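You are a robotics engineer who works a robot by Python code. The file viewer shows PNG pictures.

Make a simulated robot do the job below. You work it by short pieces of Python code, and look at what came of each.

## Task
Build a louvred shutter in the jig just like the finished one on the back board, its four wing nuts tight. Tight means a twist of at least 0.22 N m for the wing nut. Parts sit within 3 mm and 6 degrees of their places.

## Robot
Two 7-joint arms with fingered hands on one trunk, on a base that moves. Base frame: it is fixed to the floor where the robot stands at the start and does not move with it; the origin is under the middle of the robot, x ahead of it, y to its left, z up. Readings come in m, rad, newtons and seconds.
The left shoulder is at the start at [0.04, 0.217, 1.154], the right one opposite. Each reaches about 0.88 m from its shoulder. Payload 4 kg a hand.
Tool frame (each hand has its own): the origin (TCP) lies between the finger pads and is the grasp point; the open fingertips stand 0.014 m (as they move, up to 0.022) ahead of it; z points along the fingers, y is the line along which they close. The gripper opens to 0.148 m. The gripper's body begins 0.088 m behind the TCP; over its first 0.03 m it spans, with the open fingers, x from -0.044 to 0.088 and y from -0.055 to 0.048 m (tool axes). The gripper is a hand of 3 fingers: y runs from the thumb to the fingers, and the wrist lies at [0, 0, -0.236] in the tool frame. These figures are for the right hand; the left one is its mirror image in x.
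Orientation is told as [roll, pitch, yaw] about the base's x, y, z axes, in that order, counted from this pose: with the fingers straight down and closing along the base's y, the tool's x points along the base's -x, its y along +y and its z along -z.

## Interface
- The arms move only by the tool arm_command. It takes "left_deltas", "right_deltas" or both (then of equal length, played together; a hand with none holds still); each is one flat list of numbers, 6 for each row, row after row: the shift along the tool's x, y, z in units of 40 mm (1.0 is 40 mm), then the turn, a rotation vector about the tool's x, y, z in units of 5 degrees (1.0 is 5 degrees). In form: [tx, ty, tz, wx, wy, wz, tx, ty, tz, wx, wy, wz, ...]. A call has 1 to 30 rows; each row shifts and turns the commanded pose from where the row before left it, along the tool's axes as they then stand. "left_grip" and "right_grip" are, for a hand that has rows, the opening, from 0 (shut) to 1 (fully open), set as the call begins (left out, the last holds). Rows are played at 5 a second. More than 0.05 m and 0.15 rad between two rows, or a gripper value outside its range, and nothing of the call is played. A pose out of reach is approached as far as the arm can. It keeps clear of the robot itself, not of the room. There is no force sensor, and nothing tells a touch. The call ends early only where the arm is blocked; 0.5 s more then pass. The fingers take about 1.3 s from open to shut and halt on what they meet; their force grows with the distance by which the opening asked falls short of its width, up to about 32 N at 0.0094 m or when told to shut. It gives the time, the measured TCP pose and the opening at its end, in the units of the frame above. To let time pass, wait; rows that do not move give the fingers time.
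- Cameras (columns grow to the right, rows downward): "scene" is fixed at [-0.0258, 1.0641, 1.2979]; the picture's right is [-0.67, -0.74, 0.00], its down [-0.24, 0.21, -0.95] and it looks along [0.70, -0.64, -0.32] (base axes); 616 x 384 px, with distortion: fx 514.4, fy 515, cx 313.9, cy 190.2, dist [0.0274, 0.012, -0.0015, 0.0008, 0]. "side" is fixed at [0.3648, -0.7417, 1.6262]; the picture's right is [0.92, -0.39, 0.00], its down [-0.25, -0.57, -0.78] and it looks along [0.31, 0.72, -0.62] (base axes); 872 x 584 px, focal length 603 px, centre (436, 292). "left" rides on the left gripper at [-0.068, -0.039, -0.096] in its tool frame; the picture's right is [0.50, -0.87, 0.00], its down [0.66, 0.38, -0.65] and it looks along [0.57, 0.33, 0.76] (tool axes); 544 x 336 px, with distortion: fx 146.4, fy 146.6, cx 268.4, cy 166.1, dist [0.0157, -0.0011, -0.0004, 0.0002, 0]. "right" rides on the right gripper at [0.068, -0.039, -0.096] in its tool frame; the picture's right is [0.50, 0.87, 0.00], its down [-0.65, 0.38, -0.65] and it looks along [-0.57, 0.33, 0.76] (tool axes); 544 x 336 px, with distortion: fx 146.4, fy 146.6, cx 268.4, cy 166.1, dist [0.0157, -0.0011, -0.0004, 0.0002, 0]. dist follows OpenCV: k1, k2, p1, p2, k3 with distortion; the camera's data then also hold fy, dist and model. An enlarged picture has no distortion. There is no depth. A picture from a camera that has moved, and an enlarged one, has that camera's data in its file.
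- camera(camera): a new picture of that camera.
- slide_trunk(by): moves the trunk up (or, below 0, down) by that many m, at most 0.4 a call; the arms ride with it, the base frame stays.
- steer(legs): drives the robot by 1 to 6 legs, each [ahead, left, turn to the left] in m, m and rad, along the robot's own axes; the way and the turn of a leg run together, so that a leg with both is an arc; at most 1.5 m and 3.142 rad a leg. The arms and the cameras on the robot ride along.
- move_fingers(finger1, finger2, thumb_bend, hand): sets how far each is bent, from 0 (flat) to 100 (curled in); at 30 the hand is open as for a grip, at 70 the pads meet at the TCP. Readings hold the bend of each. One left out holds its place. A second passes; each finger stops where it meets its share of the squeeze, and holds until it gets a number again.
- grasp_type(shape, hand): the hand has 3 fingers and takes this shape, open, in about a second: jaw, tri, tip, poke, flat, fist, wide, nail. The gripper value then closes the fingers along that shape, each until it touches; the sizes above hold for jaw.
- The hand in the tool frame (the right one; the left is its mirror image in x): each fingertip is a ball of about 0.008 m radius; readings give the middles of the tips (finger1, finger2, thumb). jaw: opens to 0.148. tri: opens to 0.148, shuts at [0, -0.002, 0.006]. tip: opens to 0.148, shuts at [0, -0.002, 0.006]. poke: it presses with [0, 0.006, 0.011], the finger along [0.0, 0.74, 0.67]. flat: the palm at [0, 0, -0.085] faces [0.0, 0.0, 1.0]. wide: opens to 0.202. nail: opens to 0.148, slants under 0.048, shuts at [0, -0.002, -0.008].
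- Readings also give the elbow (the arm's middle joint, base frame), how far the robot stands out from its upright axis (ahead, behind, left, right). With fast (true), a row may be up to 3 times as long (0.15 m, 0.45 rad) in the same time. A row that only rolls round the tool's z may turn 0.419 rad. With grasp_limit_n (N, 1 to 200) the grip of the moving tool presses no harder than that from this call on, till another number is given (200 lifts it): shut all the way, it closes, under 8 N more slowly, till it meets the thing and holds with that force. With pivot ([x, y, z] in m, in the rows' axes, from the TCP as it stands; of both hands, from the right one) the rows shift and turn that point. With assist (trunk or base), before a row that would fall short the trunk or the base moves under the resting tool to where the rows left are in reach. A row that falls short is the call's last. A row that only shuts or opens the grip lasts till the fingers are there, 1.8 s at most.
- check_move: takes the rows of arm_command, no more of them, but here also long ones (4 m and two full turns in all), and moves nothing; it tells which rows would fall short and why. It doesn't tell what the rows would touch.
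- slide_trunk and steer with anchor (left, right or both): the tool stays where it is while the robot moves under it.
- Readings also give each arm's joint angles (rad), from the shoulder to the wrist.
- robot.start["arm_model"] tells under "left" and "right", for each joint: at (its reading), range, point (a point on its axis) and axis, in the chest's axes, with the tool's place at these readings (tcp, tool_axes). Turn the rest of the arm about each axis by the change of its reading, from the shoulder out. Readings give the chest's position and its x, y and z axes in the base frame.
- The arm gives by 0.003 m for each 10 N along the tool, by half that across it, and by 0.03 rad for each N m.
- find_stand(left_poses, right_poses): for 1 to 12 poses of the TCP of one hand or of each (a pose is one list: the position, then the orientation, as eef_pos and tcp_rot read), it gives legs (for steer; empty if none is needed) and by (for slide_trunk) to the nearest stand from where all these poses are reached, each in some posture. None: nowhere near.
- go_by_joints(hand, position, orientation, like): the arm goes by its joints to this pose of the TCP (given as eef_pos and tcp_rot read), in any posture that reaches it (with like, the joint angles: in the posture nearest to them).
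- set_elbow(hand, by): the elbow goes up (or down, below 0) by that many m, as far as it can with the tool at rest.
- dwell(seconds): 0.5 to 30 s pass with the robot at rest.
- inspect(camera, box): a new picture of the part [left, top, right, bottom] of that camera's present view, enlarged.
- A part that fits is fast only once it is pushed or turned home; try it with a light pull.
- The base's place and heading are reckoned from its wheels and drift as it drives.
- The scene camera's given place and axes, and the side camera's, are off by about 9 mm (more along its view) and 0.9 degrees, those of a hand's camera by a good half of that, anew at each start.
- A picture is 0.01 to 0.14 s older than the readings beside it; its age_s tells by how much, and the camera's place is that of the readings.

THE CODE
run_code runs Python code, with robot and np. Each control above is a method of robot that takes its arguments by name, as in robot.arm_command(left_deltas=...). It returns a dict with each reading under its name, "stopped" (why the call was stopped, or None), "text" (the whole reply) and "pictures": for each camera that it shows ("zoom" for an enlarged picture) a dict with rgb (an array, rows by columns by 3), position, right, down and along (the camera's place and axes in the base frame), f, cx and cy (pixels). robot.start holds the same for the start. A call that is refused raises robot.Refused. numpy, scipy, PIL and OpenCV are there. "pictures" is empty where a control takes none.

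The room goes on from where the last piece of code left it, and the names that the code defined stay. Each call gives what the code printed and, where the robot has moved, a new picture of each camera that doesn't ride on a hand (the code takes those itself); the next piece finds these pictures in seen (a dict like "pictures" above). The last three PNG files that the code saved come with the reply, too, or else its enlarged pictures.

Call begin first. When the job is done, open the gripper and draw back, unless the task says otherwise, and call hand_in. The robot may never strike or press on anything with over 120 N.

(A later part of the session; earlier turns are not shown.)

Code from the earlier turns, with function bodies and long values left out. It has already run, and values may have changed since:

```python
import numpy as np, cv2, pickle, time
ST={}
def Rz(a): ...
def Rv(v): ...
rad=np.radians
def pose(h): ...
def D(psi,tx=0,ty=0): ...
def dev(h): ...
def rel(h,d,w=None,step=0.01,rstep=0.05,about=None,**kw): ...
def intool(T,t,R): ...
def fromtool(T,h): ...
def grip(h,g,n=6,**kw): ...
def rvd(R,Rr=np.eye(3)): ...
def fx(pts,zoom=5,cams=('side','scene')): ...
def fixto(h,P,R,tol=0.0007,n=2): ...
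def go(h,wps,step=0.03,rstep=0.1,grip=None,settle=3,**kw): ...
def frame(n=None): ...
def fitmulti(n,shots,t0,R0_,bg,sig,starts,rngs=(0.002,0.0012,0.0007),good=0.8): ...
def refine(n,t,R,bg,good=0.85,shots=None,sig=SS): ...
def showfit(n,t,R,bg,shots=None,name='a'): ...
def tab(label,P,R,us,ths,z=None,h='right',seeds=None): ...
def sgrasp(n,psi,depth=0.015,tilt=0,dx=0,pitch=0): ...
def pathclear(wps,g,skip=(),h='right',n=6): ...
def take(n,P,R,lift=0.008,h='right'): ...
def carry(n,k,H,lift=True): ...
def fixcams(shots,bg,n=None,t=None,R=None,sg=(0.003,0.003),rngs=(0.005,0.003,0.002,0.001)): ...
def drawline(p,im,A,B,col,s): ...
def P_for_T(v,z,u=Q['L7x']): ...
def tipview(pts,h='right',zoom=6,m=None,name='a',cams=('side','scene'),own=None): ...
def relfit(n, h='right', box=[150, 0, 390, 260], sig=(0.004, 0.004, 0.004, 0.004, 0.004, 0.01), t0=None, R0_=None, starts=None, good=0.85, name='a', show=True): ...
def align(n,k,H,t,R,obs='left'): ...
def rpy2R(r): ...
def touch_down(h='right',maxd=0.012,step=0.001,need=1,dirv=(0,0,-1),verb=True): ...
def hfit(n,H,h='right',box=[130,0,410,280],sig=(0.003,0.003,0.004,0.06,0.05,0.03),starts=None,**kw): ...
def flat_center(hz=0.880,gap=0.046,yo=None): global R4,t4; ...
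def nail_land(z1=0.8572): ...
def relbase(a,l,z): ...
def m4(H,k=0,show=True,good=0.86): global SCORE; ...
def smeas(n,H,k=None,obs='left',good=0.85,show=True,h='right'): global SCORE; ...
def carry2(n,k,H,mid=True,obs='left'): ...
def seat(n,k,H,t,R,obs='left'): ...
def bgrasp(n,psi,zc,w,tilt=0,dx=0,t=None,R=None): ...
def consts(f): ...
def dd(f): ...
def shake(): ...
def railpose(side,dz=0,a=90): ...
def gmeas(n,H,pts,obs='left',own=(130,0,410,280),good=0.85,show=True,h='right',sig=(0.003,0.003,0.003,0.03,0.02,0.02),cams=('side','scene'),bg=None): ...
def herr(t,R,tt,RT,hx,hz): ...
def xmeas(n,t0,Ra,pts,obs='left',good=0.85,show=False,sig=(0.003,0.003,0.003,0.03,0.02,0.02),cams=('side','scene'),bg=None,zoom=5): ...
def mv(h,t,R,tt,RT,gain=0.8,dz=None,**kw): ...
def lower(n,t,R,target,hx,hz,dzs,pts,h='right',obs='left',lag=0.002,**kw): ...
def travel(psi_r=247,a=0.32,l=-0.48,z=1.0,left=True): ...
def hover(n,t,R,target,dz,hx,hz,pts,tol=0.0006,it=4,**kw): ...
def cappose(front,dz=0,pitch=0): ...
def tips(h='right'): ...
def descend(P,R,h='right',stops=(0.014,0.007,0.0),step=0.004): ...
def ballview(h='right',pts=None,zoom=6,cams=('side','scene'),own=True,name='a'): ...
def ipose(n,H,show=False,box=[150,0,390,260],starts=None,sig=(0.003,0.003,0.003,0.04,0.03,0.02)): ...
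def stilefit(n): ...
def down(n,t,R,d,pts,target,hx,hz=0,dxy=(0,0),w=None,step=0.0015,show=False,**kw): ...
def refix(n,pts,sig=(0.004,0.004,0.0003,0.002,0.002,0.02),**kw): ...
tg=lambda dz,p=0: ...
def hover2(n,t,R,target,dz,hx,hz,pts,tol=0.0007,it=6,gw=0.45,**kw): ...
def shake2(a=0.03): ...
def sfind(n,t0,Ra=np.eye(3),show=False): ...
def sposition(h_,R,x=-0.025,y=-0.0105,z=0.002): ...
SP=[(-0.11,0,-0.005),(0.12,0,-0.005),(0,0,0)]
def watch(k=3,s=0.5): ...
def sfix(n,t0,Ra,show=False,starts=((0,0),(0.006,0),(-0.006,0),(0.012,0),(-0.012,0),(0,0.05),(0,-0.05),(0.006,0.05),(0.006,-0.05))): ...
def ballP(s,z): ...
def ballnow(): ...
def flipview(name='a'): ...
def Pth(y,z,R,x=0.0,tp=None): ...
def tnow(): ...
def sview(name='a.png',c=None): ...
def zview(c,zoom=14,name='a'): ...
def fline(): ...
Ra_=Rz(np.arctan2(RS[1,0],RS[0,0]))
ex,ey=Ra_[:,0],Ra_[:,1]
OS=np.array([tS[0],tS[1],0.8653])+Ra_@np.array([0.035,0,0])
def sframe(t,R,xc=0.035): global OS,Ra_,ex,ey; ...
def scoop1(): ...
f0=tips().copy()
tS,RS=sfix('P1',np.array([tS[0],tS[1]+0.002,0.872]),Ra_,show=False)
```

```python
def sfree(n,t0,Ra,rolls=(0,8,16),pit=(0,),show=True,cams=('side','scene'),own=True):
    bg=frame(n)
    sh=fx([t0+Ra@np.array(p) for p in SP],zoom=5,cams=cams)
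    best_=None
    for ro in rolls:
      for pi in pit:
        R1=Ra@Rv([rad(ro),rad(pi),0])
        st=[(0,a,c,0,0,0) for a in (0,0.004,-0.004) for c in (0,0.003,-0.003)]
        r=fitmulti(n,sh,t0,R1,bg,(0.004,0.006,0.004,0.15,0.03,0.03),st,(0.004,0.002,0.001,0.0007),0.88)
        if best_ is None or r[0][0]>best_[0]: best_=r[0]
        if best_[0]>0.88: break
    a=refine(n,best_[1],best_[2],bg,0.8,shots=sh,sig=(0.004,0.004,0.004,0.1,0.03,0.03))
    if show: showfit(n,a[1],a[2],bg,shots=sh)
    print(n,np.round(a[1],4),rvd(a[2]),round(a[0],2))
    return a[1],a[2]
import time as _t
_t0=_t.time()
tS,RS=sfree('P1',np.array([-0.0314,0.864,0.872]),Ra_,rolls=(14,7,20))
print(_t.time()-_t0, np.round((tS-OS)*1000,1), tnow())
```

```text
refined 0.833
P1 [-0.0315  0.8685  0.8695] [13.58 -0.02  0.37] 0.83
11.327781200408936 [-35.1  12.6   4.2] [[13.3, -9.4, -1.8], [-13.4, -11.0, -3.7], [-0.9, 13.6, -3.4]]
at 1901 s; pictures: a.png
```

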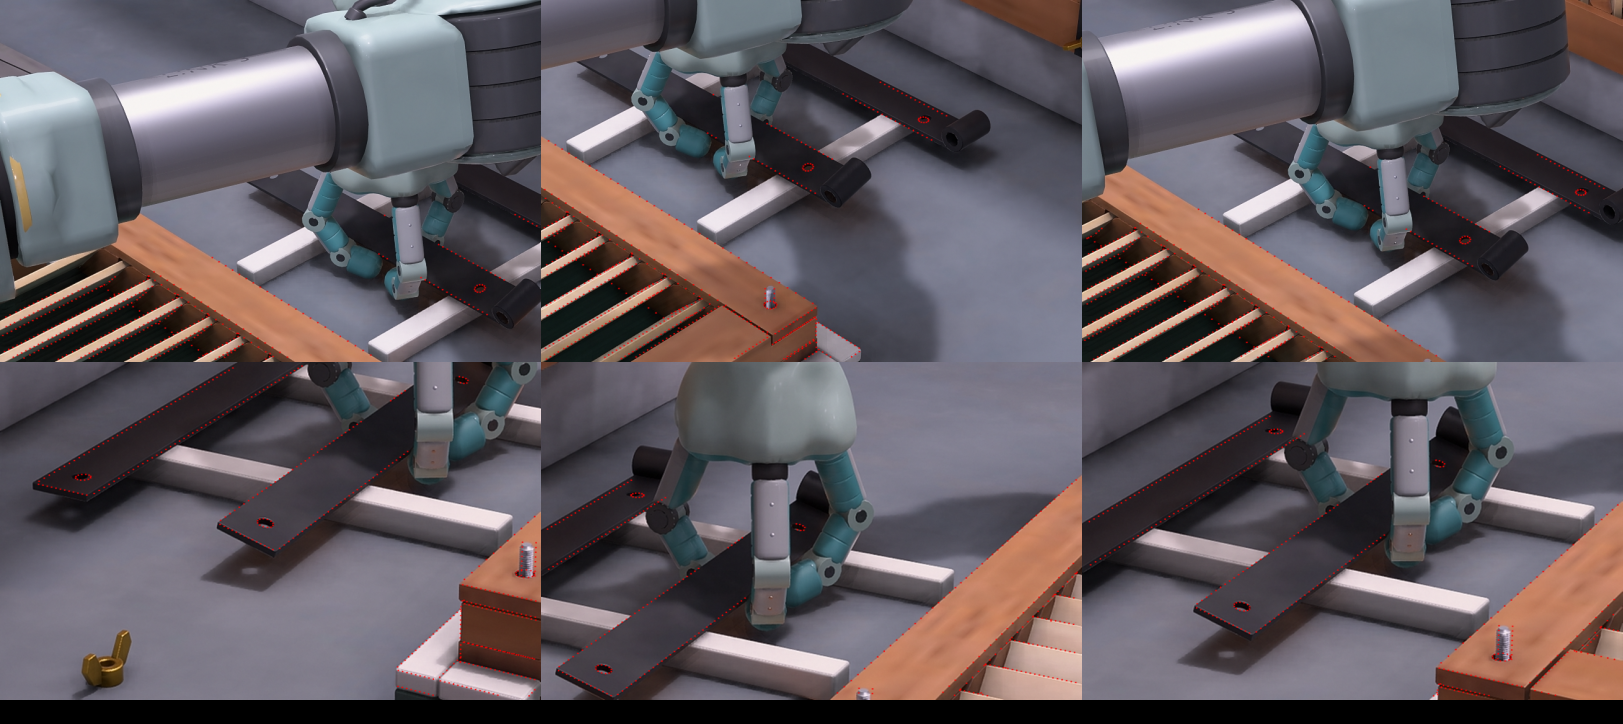

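```python
rel('right',[0,0,-0.006],step=0.002,settle=1)
rel('right',ey*0.004,step=0.002,settle=2,grip=0.035/0.148)
rel('right',ey*0.002+np.array([0,0,0.002]),step=0.002,settle=2,grip=0.047/0.148)
rel('right',np.array([0,0,0.005]),step=0.003,settle=2,grip=0.060/0.148)
print(tnow())
sview('b')
rel('right',[0,0,0.03],step=0.006)
tS,RS=sfix('P1',np.array([-0.0315,0.868,0.8653]),Ra_,show=True)
```

```text
[[31.9, -15.8, -5.8], [-33.3, -15.8, -5.6], [-0.8, 40.7, -5.5]]
  refined 0.818
P1 [-0.032   0.8687  0.8655] [-0.18 -0.03  0.37] 0.82
at 1908 s; pictures: scene, side, b.png, a.png
```

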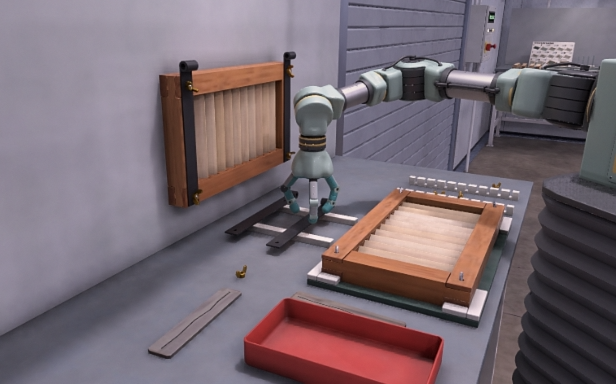

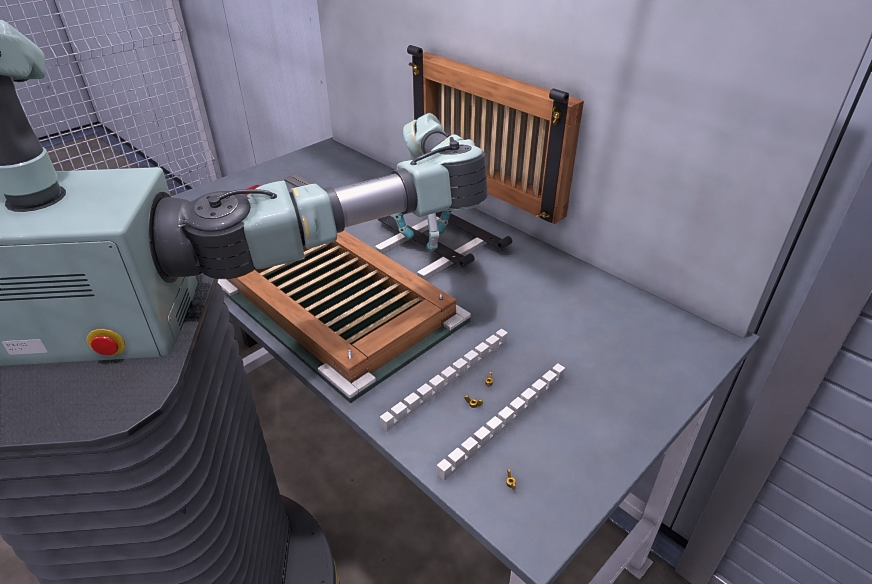

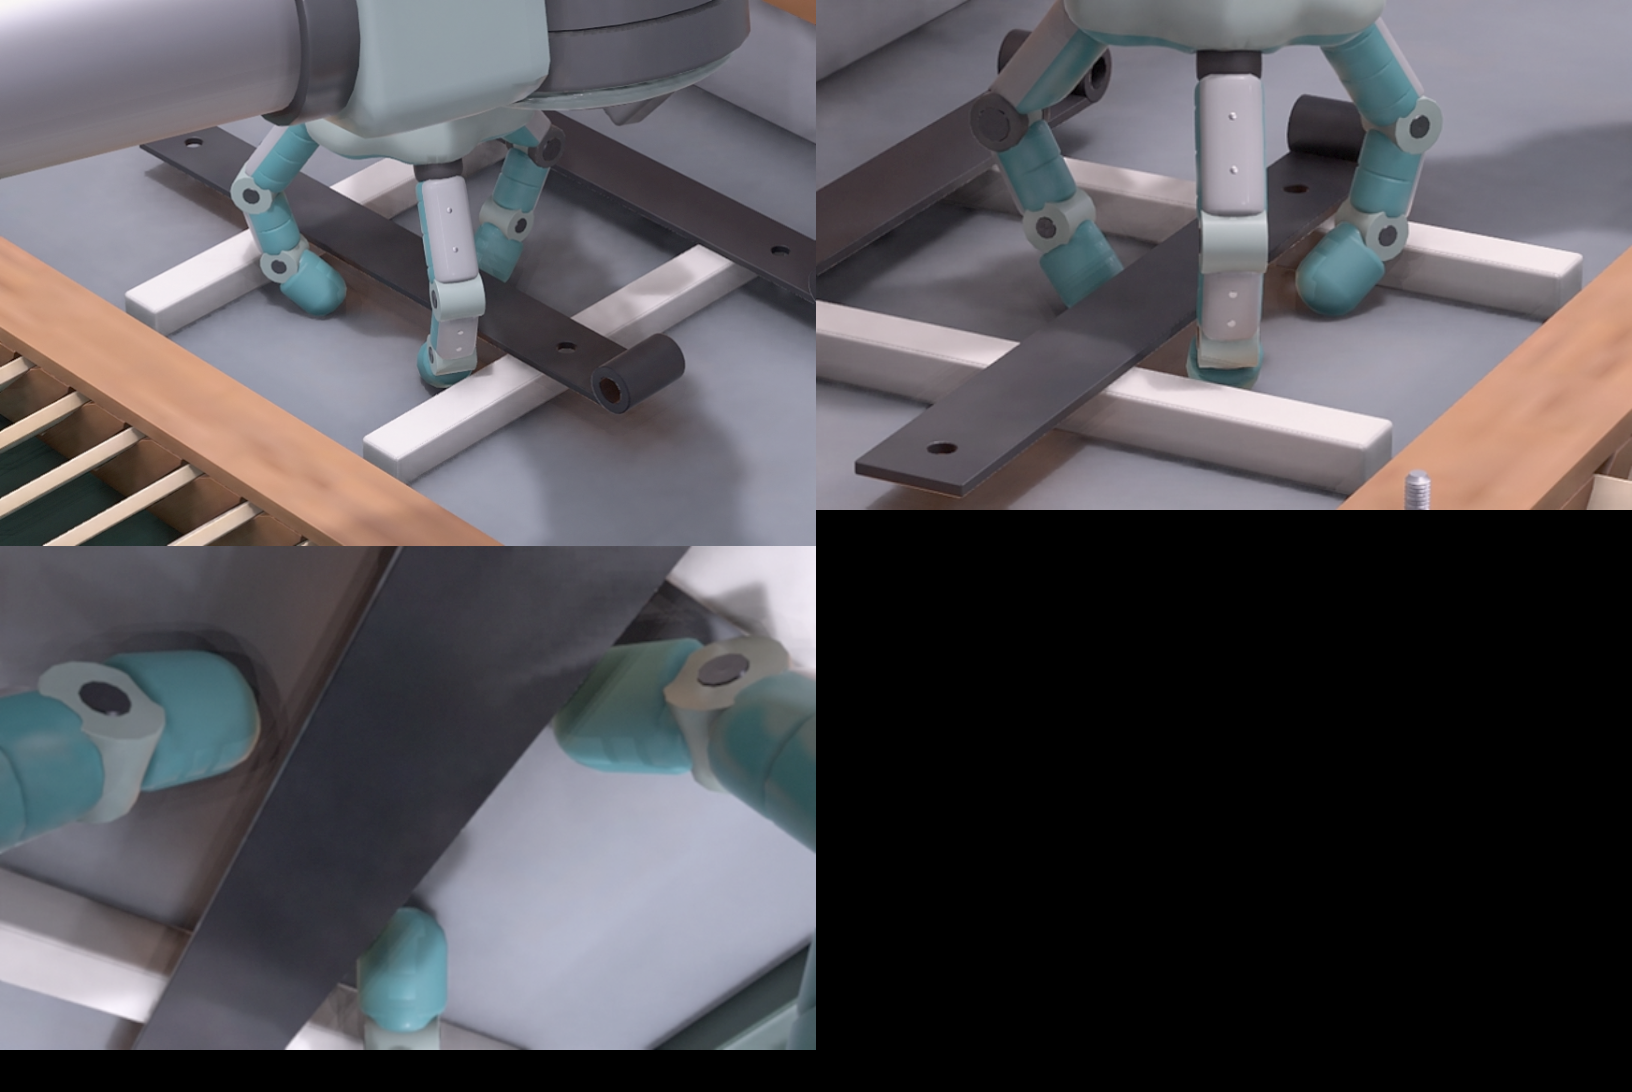

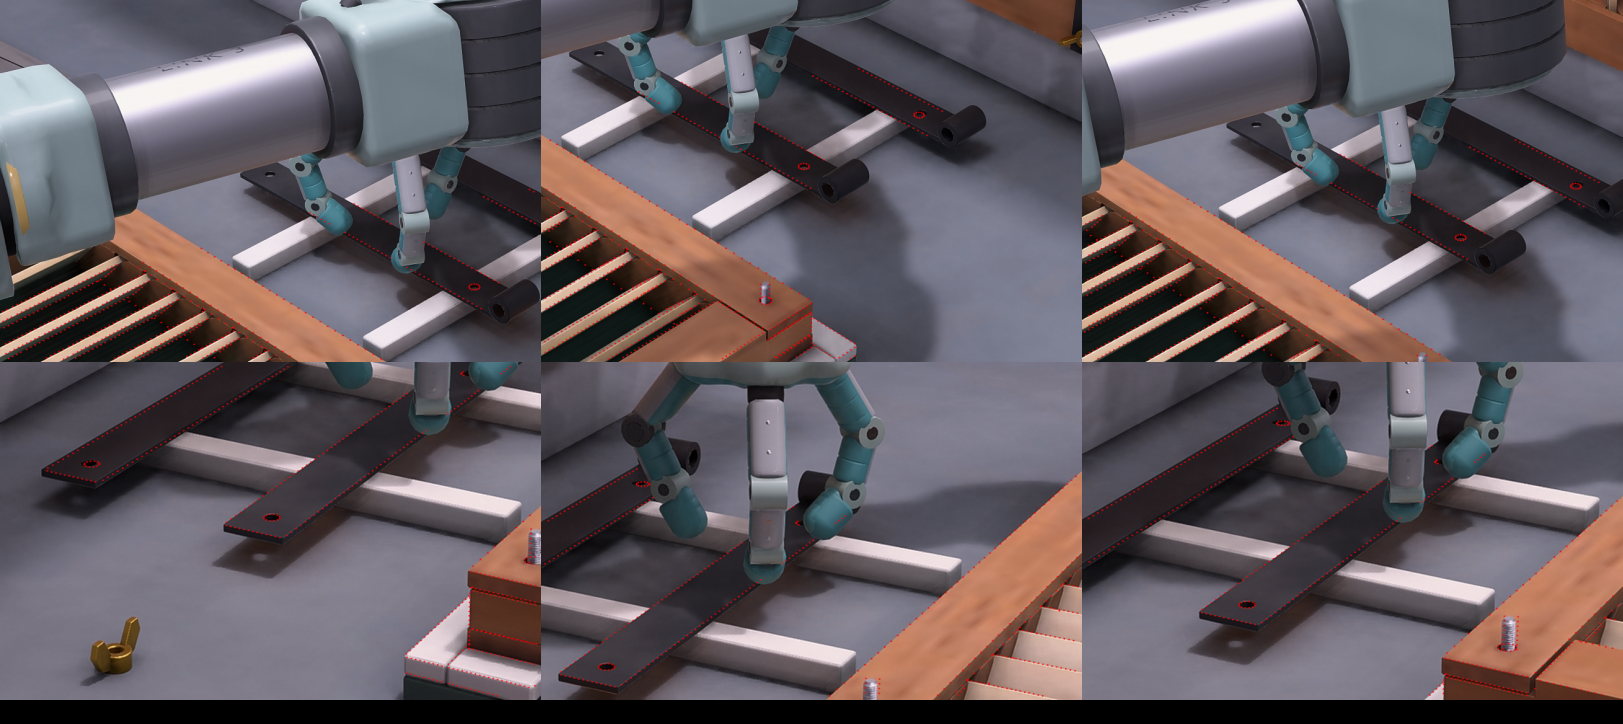

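```python
def Pfi(y,z,R,x=0.0):
    return OS+Ra_@np.array([x,y,z])-R@tips()[:2].mean(0)
def scoopA(tilt=13):
    Rg=Ra_@D(270,tilt)
    grip('right',0.0555/0.148,3)
    go('right',[(Pfi(-0.0255,0.035,Rg),Rg)])
    fixto('right',Pfi(-0.0255,0.02,Rg),Rg)
    f0=tips().copy()
    for z in (0.011,0.004,-0.002,-0.006):
        e=Pfi(-0.0255,z,Rg)-pose('right')[0]
        rel('right',e*np.array([0.6,0.6,1]),step=0.003,settle=2); print(tnow(),np.abs(tips()-f0).max(1))
    rel('right',np.array([0,0,-0.002]),step=0.002,settle=0)
    rel('right',np.array([0,0,-0.003]),step=0.002,settle=3,grip=0.048/0.148,grasp_limit_n=10)
    print(tnow(),dev('right')[0])
    f0=tips().copy()
    for i in range(4):
        rel('right',np.array([0,0,-0.0012]),step=0.002,settle=2)
        ch=np.abs(tips()-f0).max(1); print(tnow(),ch,dev('right')[0])
        if (ch[:2]>1e-6).sum()>=2: break
sframe(tS,RS)
scoopA()
sview('a')
```

```text
grip 0.0535 [[0.0294, 0.0176, -0.0041], [-0.0297, 0.0167, -0.0035], [-0.0007, -0.0359, -0.0038]] [-1.5  0.7  2.3] [ 1.  -0.  -1.9]
fixto [-0.5 -0.9 -0.3] [-6.1  3.  -1.3]
[[29.2, -26.3, 10.9], [-32.6, -26.5, 10.3], [-2.6, 26.1, 22.5]] [0. 0. 0.]
[[31.7, -25.4, 4.4], [-30.1, -25.6, 3.8], [-0.1, 27.1, 16.0]] [0. 0. 0.]
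[[30.5, -24.6, -1.6], [-31.3, -24.8, -2.2], [-1.3, 27.9, 10.0]] [0. 0. 0.]
[[31.3, -26.0, -5.6], [-30.5, -26.2, -6.2], [-0.5, 26.5, 6.0]] [0. 0. 0.]
[[28.3, -25.9, -5.9], [-30.3, -25.3, -6.7], [-1.5, 21.3, 4.7]] [-1.3 -0.3  2.5]
[[26.4, -24.1, -7.7], [-29.1, -24.1, -8.0], [-1.6, 22.6, 2.5]] [0.0018 0.0013 0.    ] [-1.4  1.   1.5]
at 1920 s; pictures: scene, side, a.png
```

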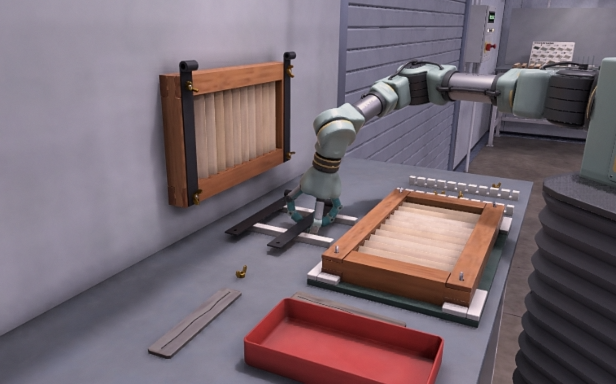

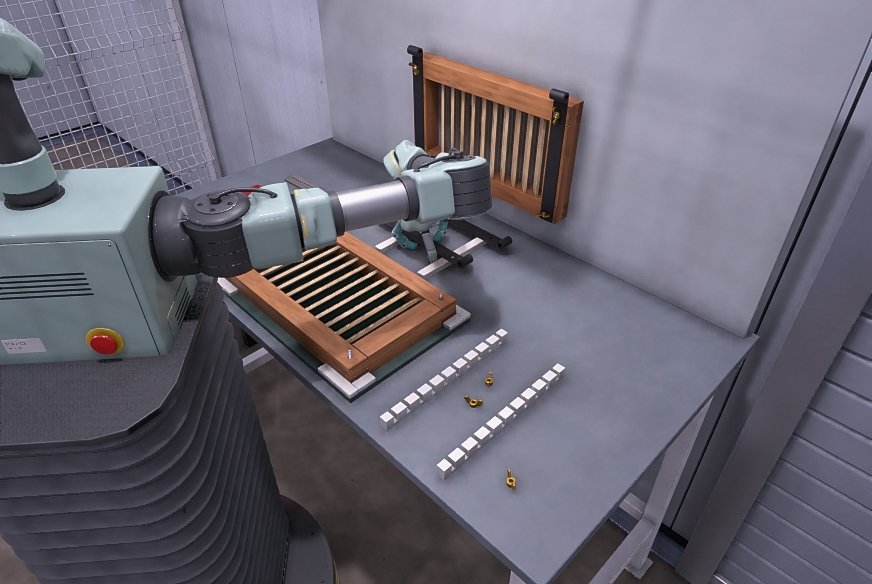

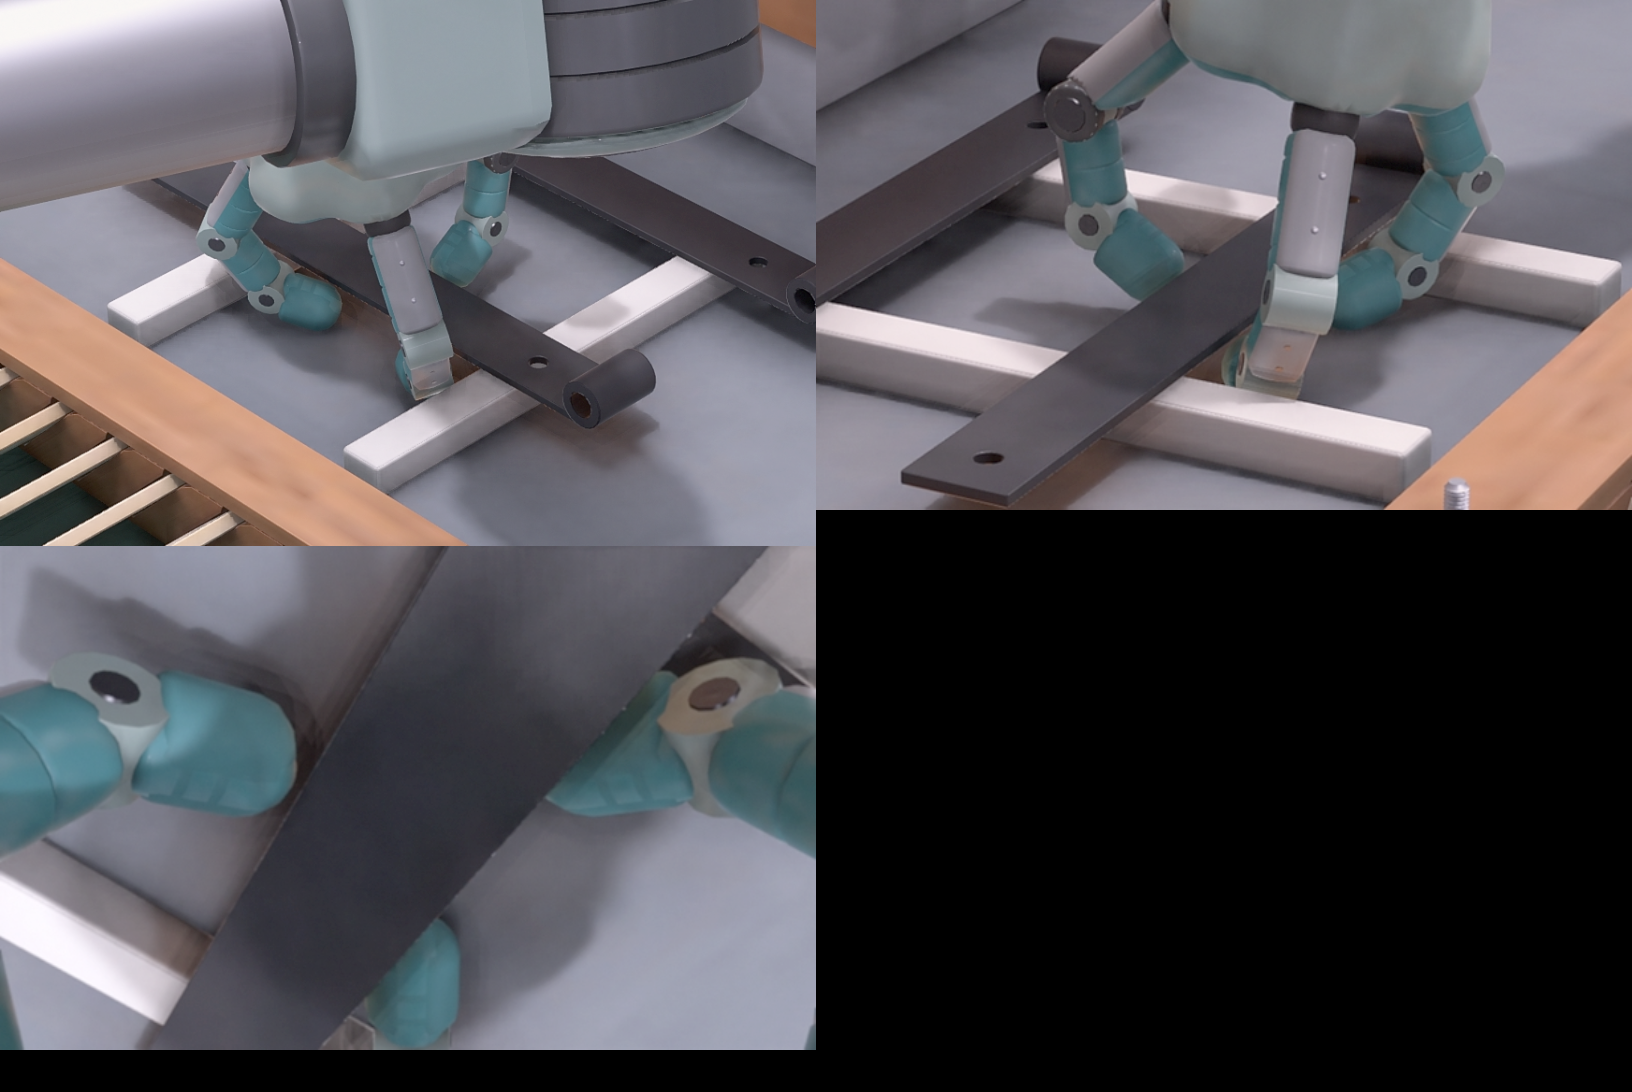

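```python
rel('right',ey*0.002+np.array([0,0,-0.0012]),step=0.003,settle=0)
rel('right',ey*0.003+np.array([0,0,-0.0005]),step=0.002,settle=5,grip=0.030/0.148,grasp_limit_n=14)
print(tnow(),dev('right')[0],ST['right_opening'])
sview('b')
tS,RS=sfree('P1',np.array([tS[0],tS[1]-0.003,0.866]),Ra_,rolls=(0,-5),show=False); print(np.round((tS-OS)*1000,1))
```

```text
[[12.0, -11.4, -5.6], [-14.8, -13.4, -6.0], [-0.9, 13.9, -1.1]] [-0.9  0.9  2.2] 0.0202
  refined 0.711
P1 [-0.0312  0.858   0.8719] [-12.05  -0.48   0.42] 0.71
[-34.3 -11.    6.6]
at 1922 s; pictures: scene, side, b.png
```

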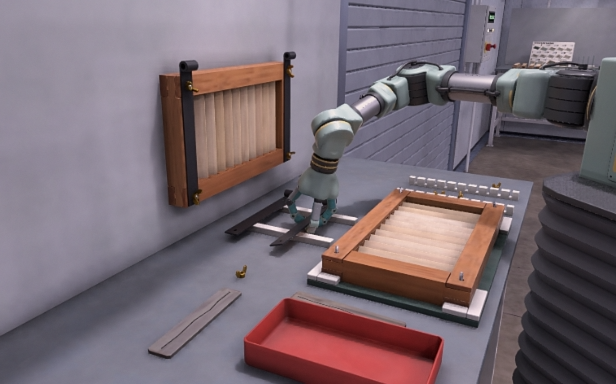

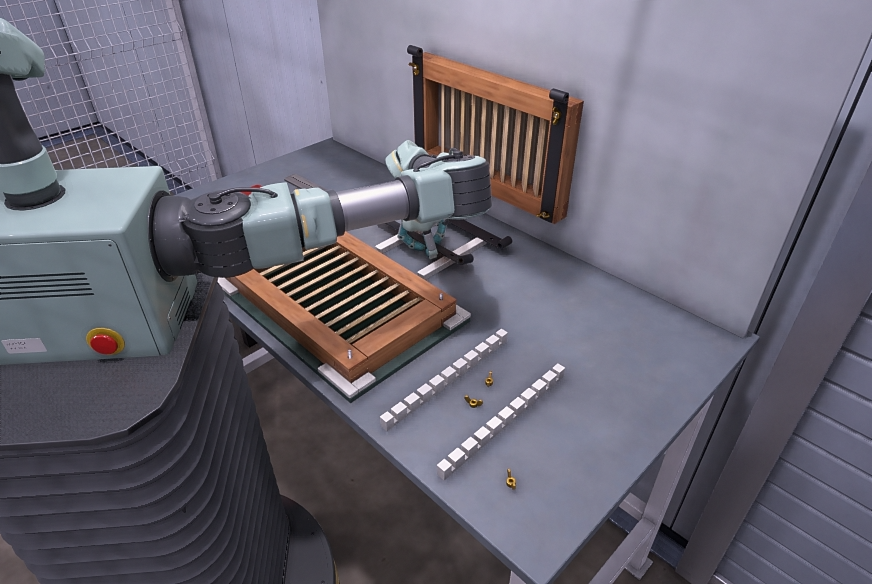

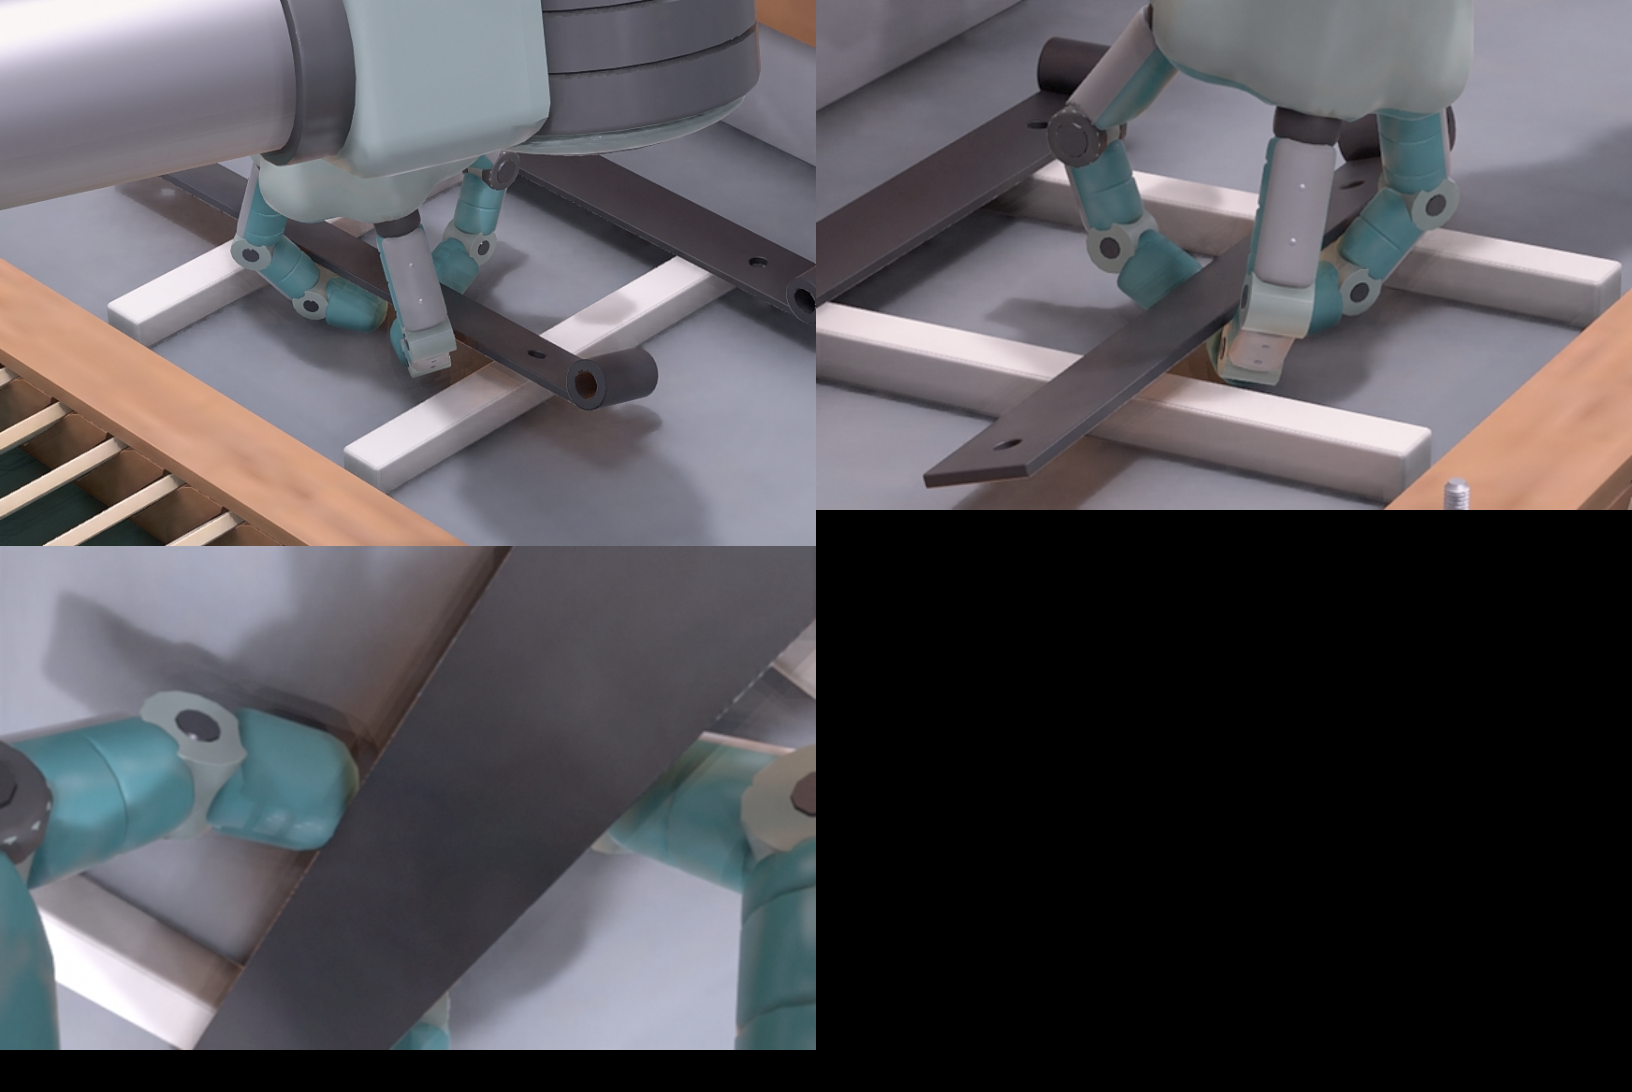

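```python
grip('right',0.032/0.148,4,grasp_limit_n=5)
print(tnow())
rel('right',np.array([0,0,-0.0005]),w=-ex*rad(13.5),about=fline(),step=0.003,rstep=0.035,settle=2)
print(tnow(),dev('right')[0],ST['right_opening'])
sview('b')
tS,RS=sfree('P1',np.array([tS[0],tS[1],0.868]),Ra_,rolls=(-10,-16,-4),show=False); print(np.round((tS-OS)*1000,1))
```

```text
grip 0.0326 [[0.0211, 0.0125, -0.0089], [-0.0217, 0.0124, -0.008], [-0.0002, -0.0239, -0.0083]] [-2.3  0.   3. ] [ 1.3 -1.   2.8]
[[18.7, -17.0, -6.8], [-24.1, -16.7, -7.8], [-2.6, 18.6, 0.7]]
[[20.7, -17.1, -6.7], [-22.1, -16.9, -7.8], [-0.6, 19.4, -7.6]] [-0.3  0.6  3.5] 0.032
  refined 0.709
P1 [-0.0349  0.8644  0.8675] [2.19 0.16 1.16] 0.71
[-37.9  -4.5   2.2]
at 1926 s; pictures: scene, side, b.png
```

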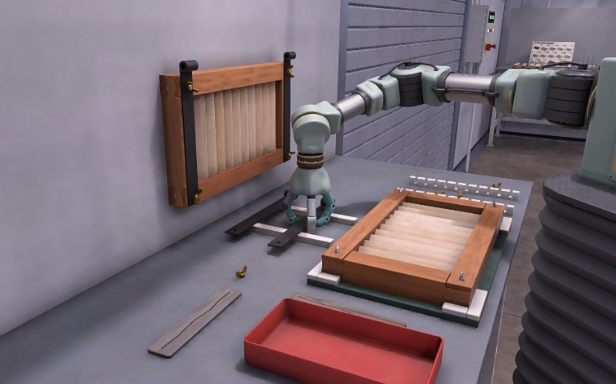

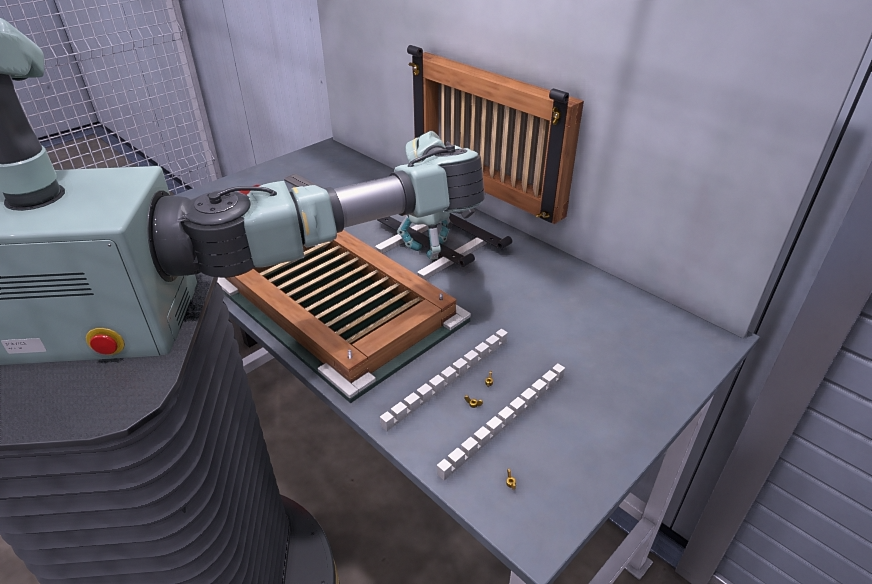

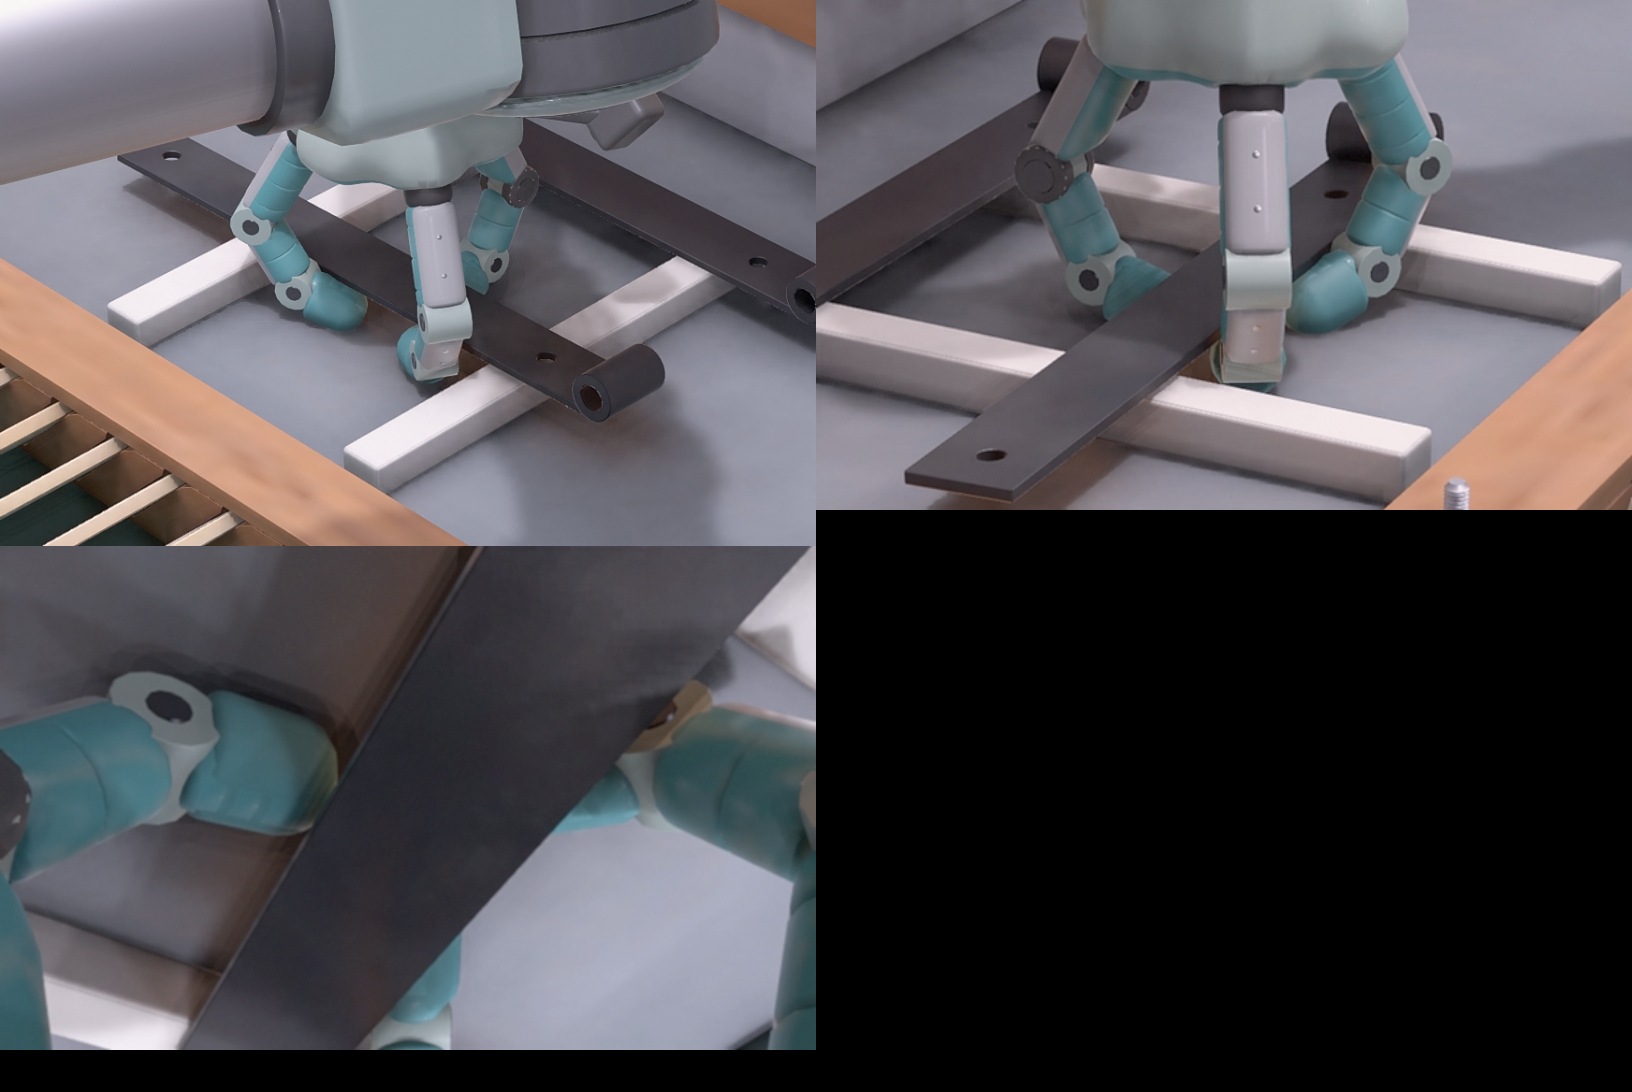

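```python
rel('right',np.array([0,0,-0.0006]),step=0.002,settle=6,grip=0.018/0.148,grasp_limit_n=6)
print(tnow(),dev('right')[0],ST['right_opening'])
sview('b')
tS,RS=sfree('P1',np.array([tS[0],tS[1]+0.002,0.8675]),Ra_,rolls=(-3,-9,3),show=True); print(np.round((tS-OS)*1000,1))
```

```text
[[12.0, -11.5, -6.5], [-11.2, -12.1, -7.1], [0.1, 10.2, -7.4]] [-0.2  0.6  2.7] 0.0164
  refined 0.806
P1 [-0.0336  0.8701  0.8669] [-0.21 -0.12  1.74] 0.81
[-36.6   1.2   1.6]
at 1928 s; pictures: scene, side, b.png, a.png
```

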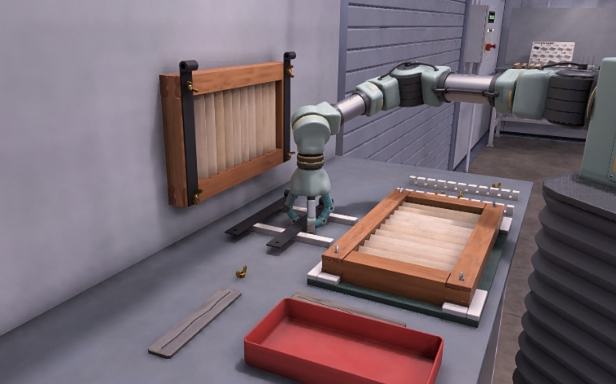

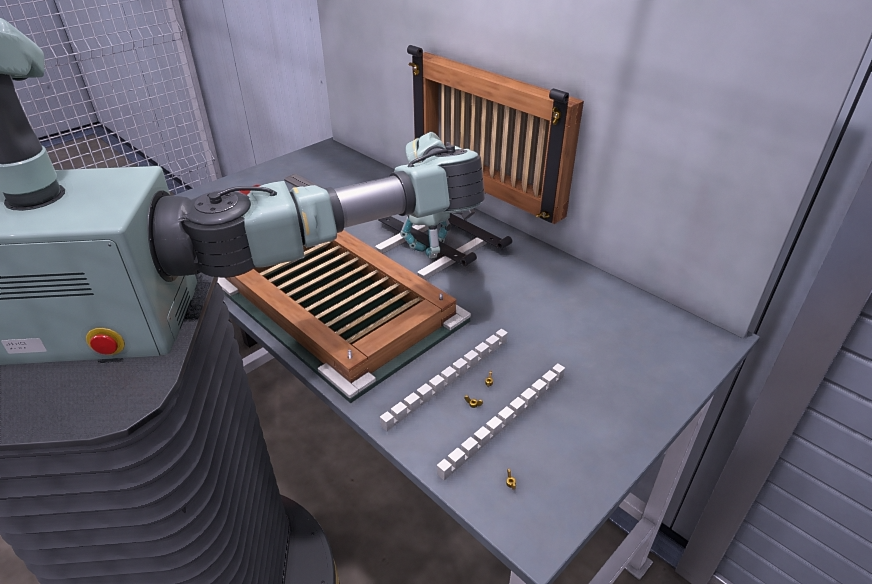

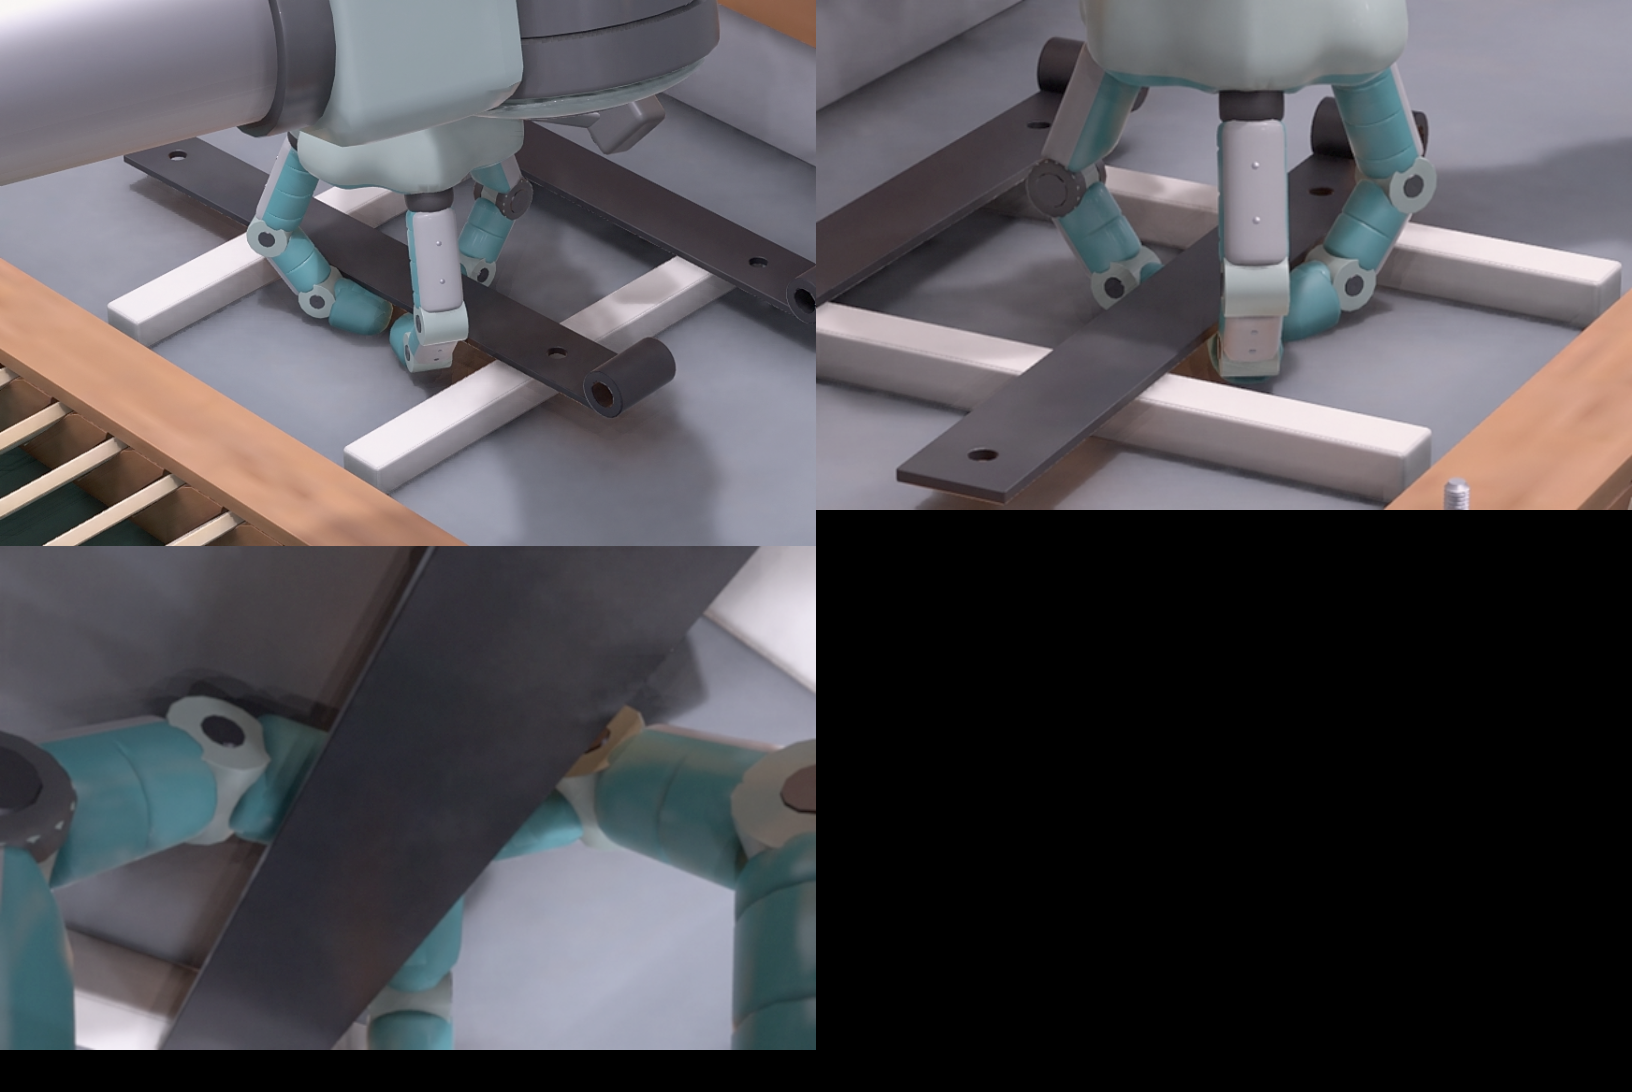

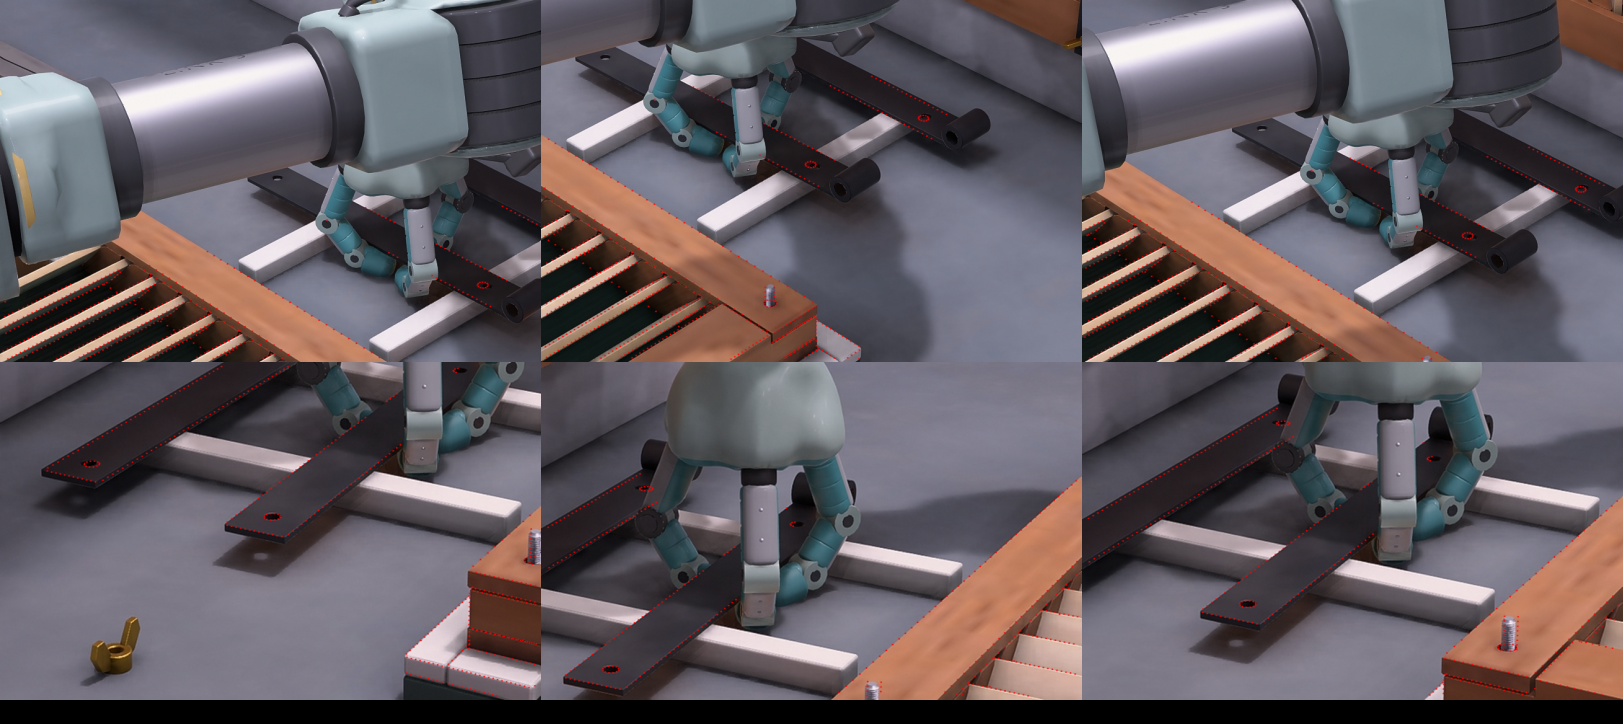

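```python
rel('right',[0,0,0.012],step=0.002,settle=3)
print(tnow(),dev('right')[0],ST['right_opening'])
tS,RS=sfree('P1',tS+[0,0,0.010],Rz(rad(1.7)),rolls=(0,),show=False); print(np.round((tS-OS)*1000,1))
H0_=intool(pose('right'),(tS,RS)); print(np.round(H0_[0]*1000,1))
rel('right',[0,0.02,0],w=np.array([0,0,rad(6)]),step=0.008,rstep=0.05,settle=0)
rel('right',[0,-0.04,0],w=np.array([0,0,rad(-12)]),step=0.008,rstep=0.05,settle=0)
rel('right',[0,0.02,0],w=np.array([0,0,rad(6)]),step=0.008,rstep=0.05,settle=3)
print(tnow(),dev('right')[0],ST['right_opening'])
tS,RS=sfree('P1',*fromtool(pose('right'),H0_),rolls=(0,),show=False)
H1_=intool(pose('right'),(tS,RS)); print(np.round(H1_[0]*1000,1),rvd(H1_[1]@H0_[1].T))
sview('a')
```

```text
[[12.5, -11.9, 1.7], [-14.9, -12.3, 1.5], [-1.1, 13.3, 1.2]] [-1.1  1.9  1.2] 0.017
  refined 0.801
P1 [-0.0332  0.8742  0.8736] [ 1.22 -0.22  1.74] 0.8
[-36.2   5.3   8.3]
Traceback (most recent call last):
  File "code325", line 5, in <module>
    H0_=intool(pose('right'),(tS,RS)); print(np.round(H0_[0]*1000,1))
TypeError: intool() missing 1 required positional argument: 'R'
at 1930 s; pictures: scene, side, 4935_zoom.png, 4936_zoom.png, 4937_zoom.png
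```

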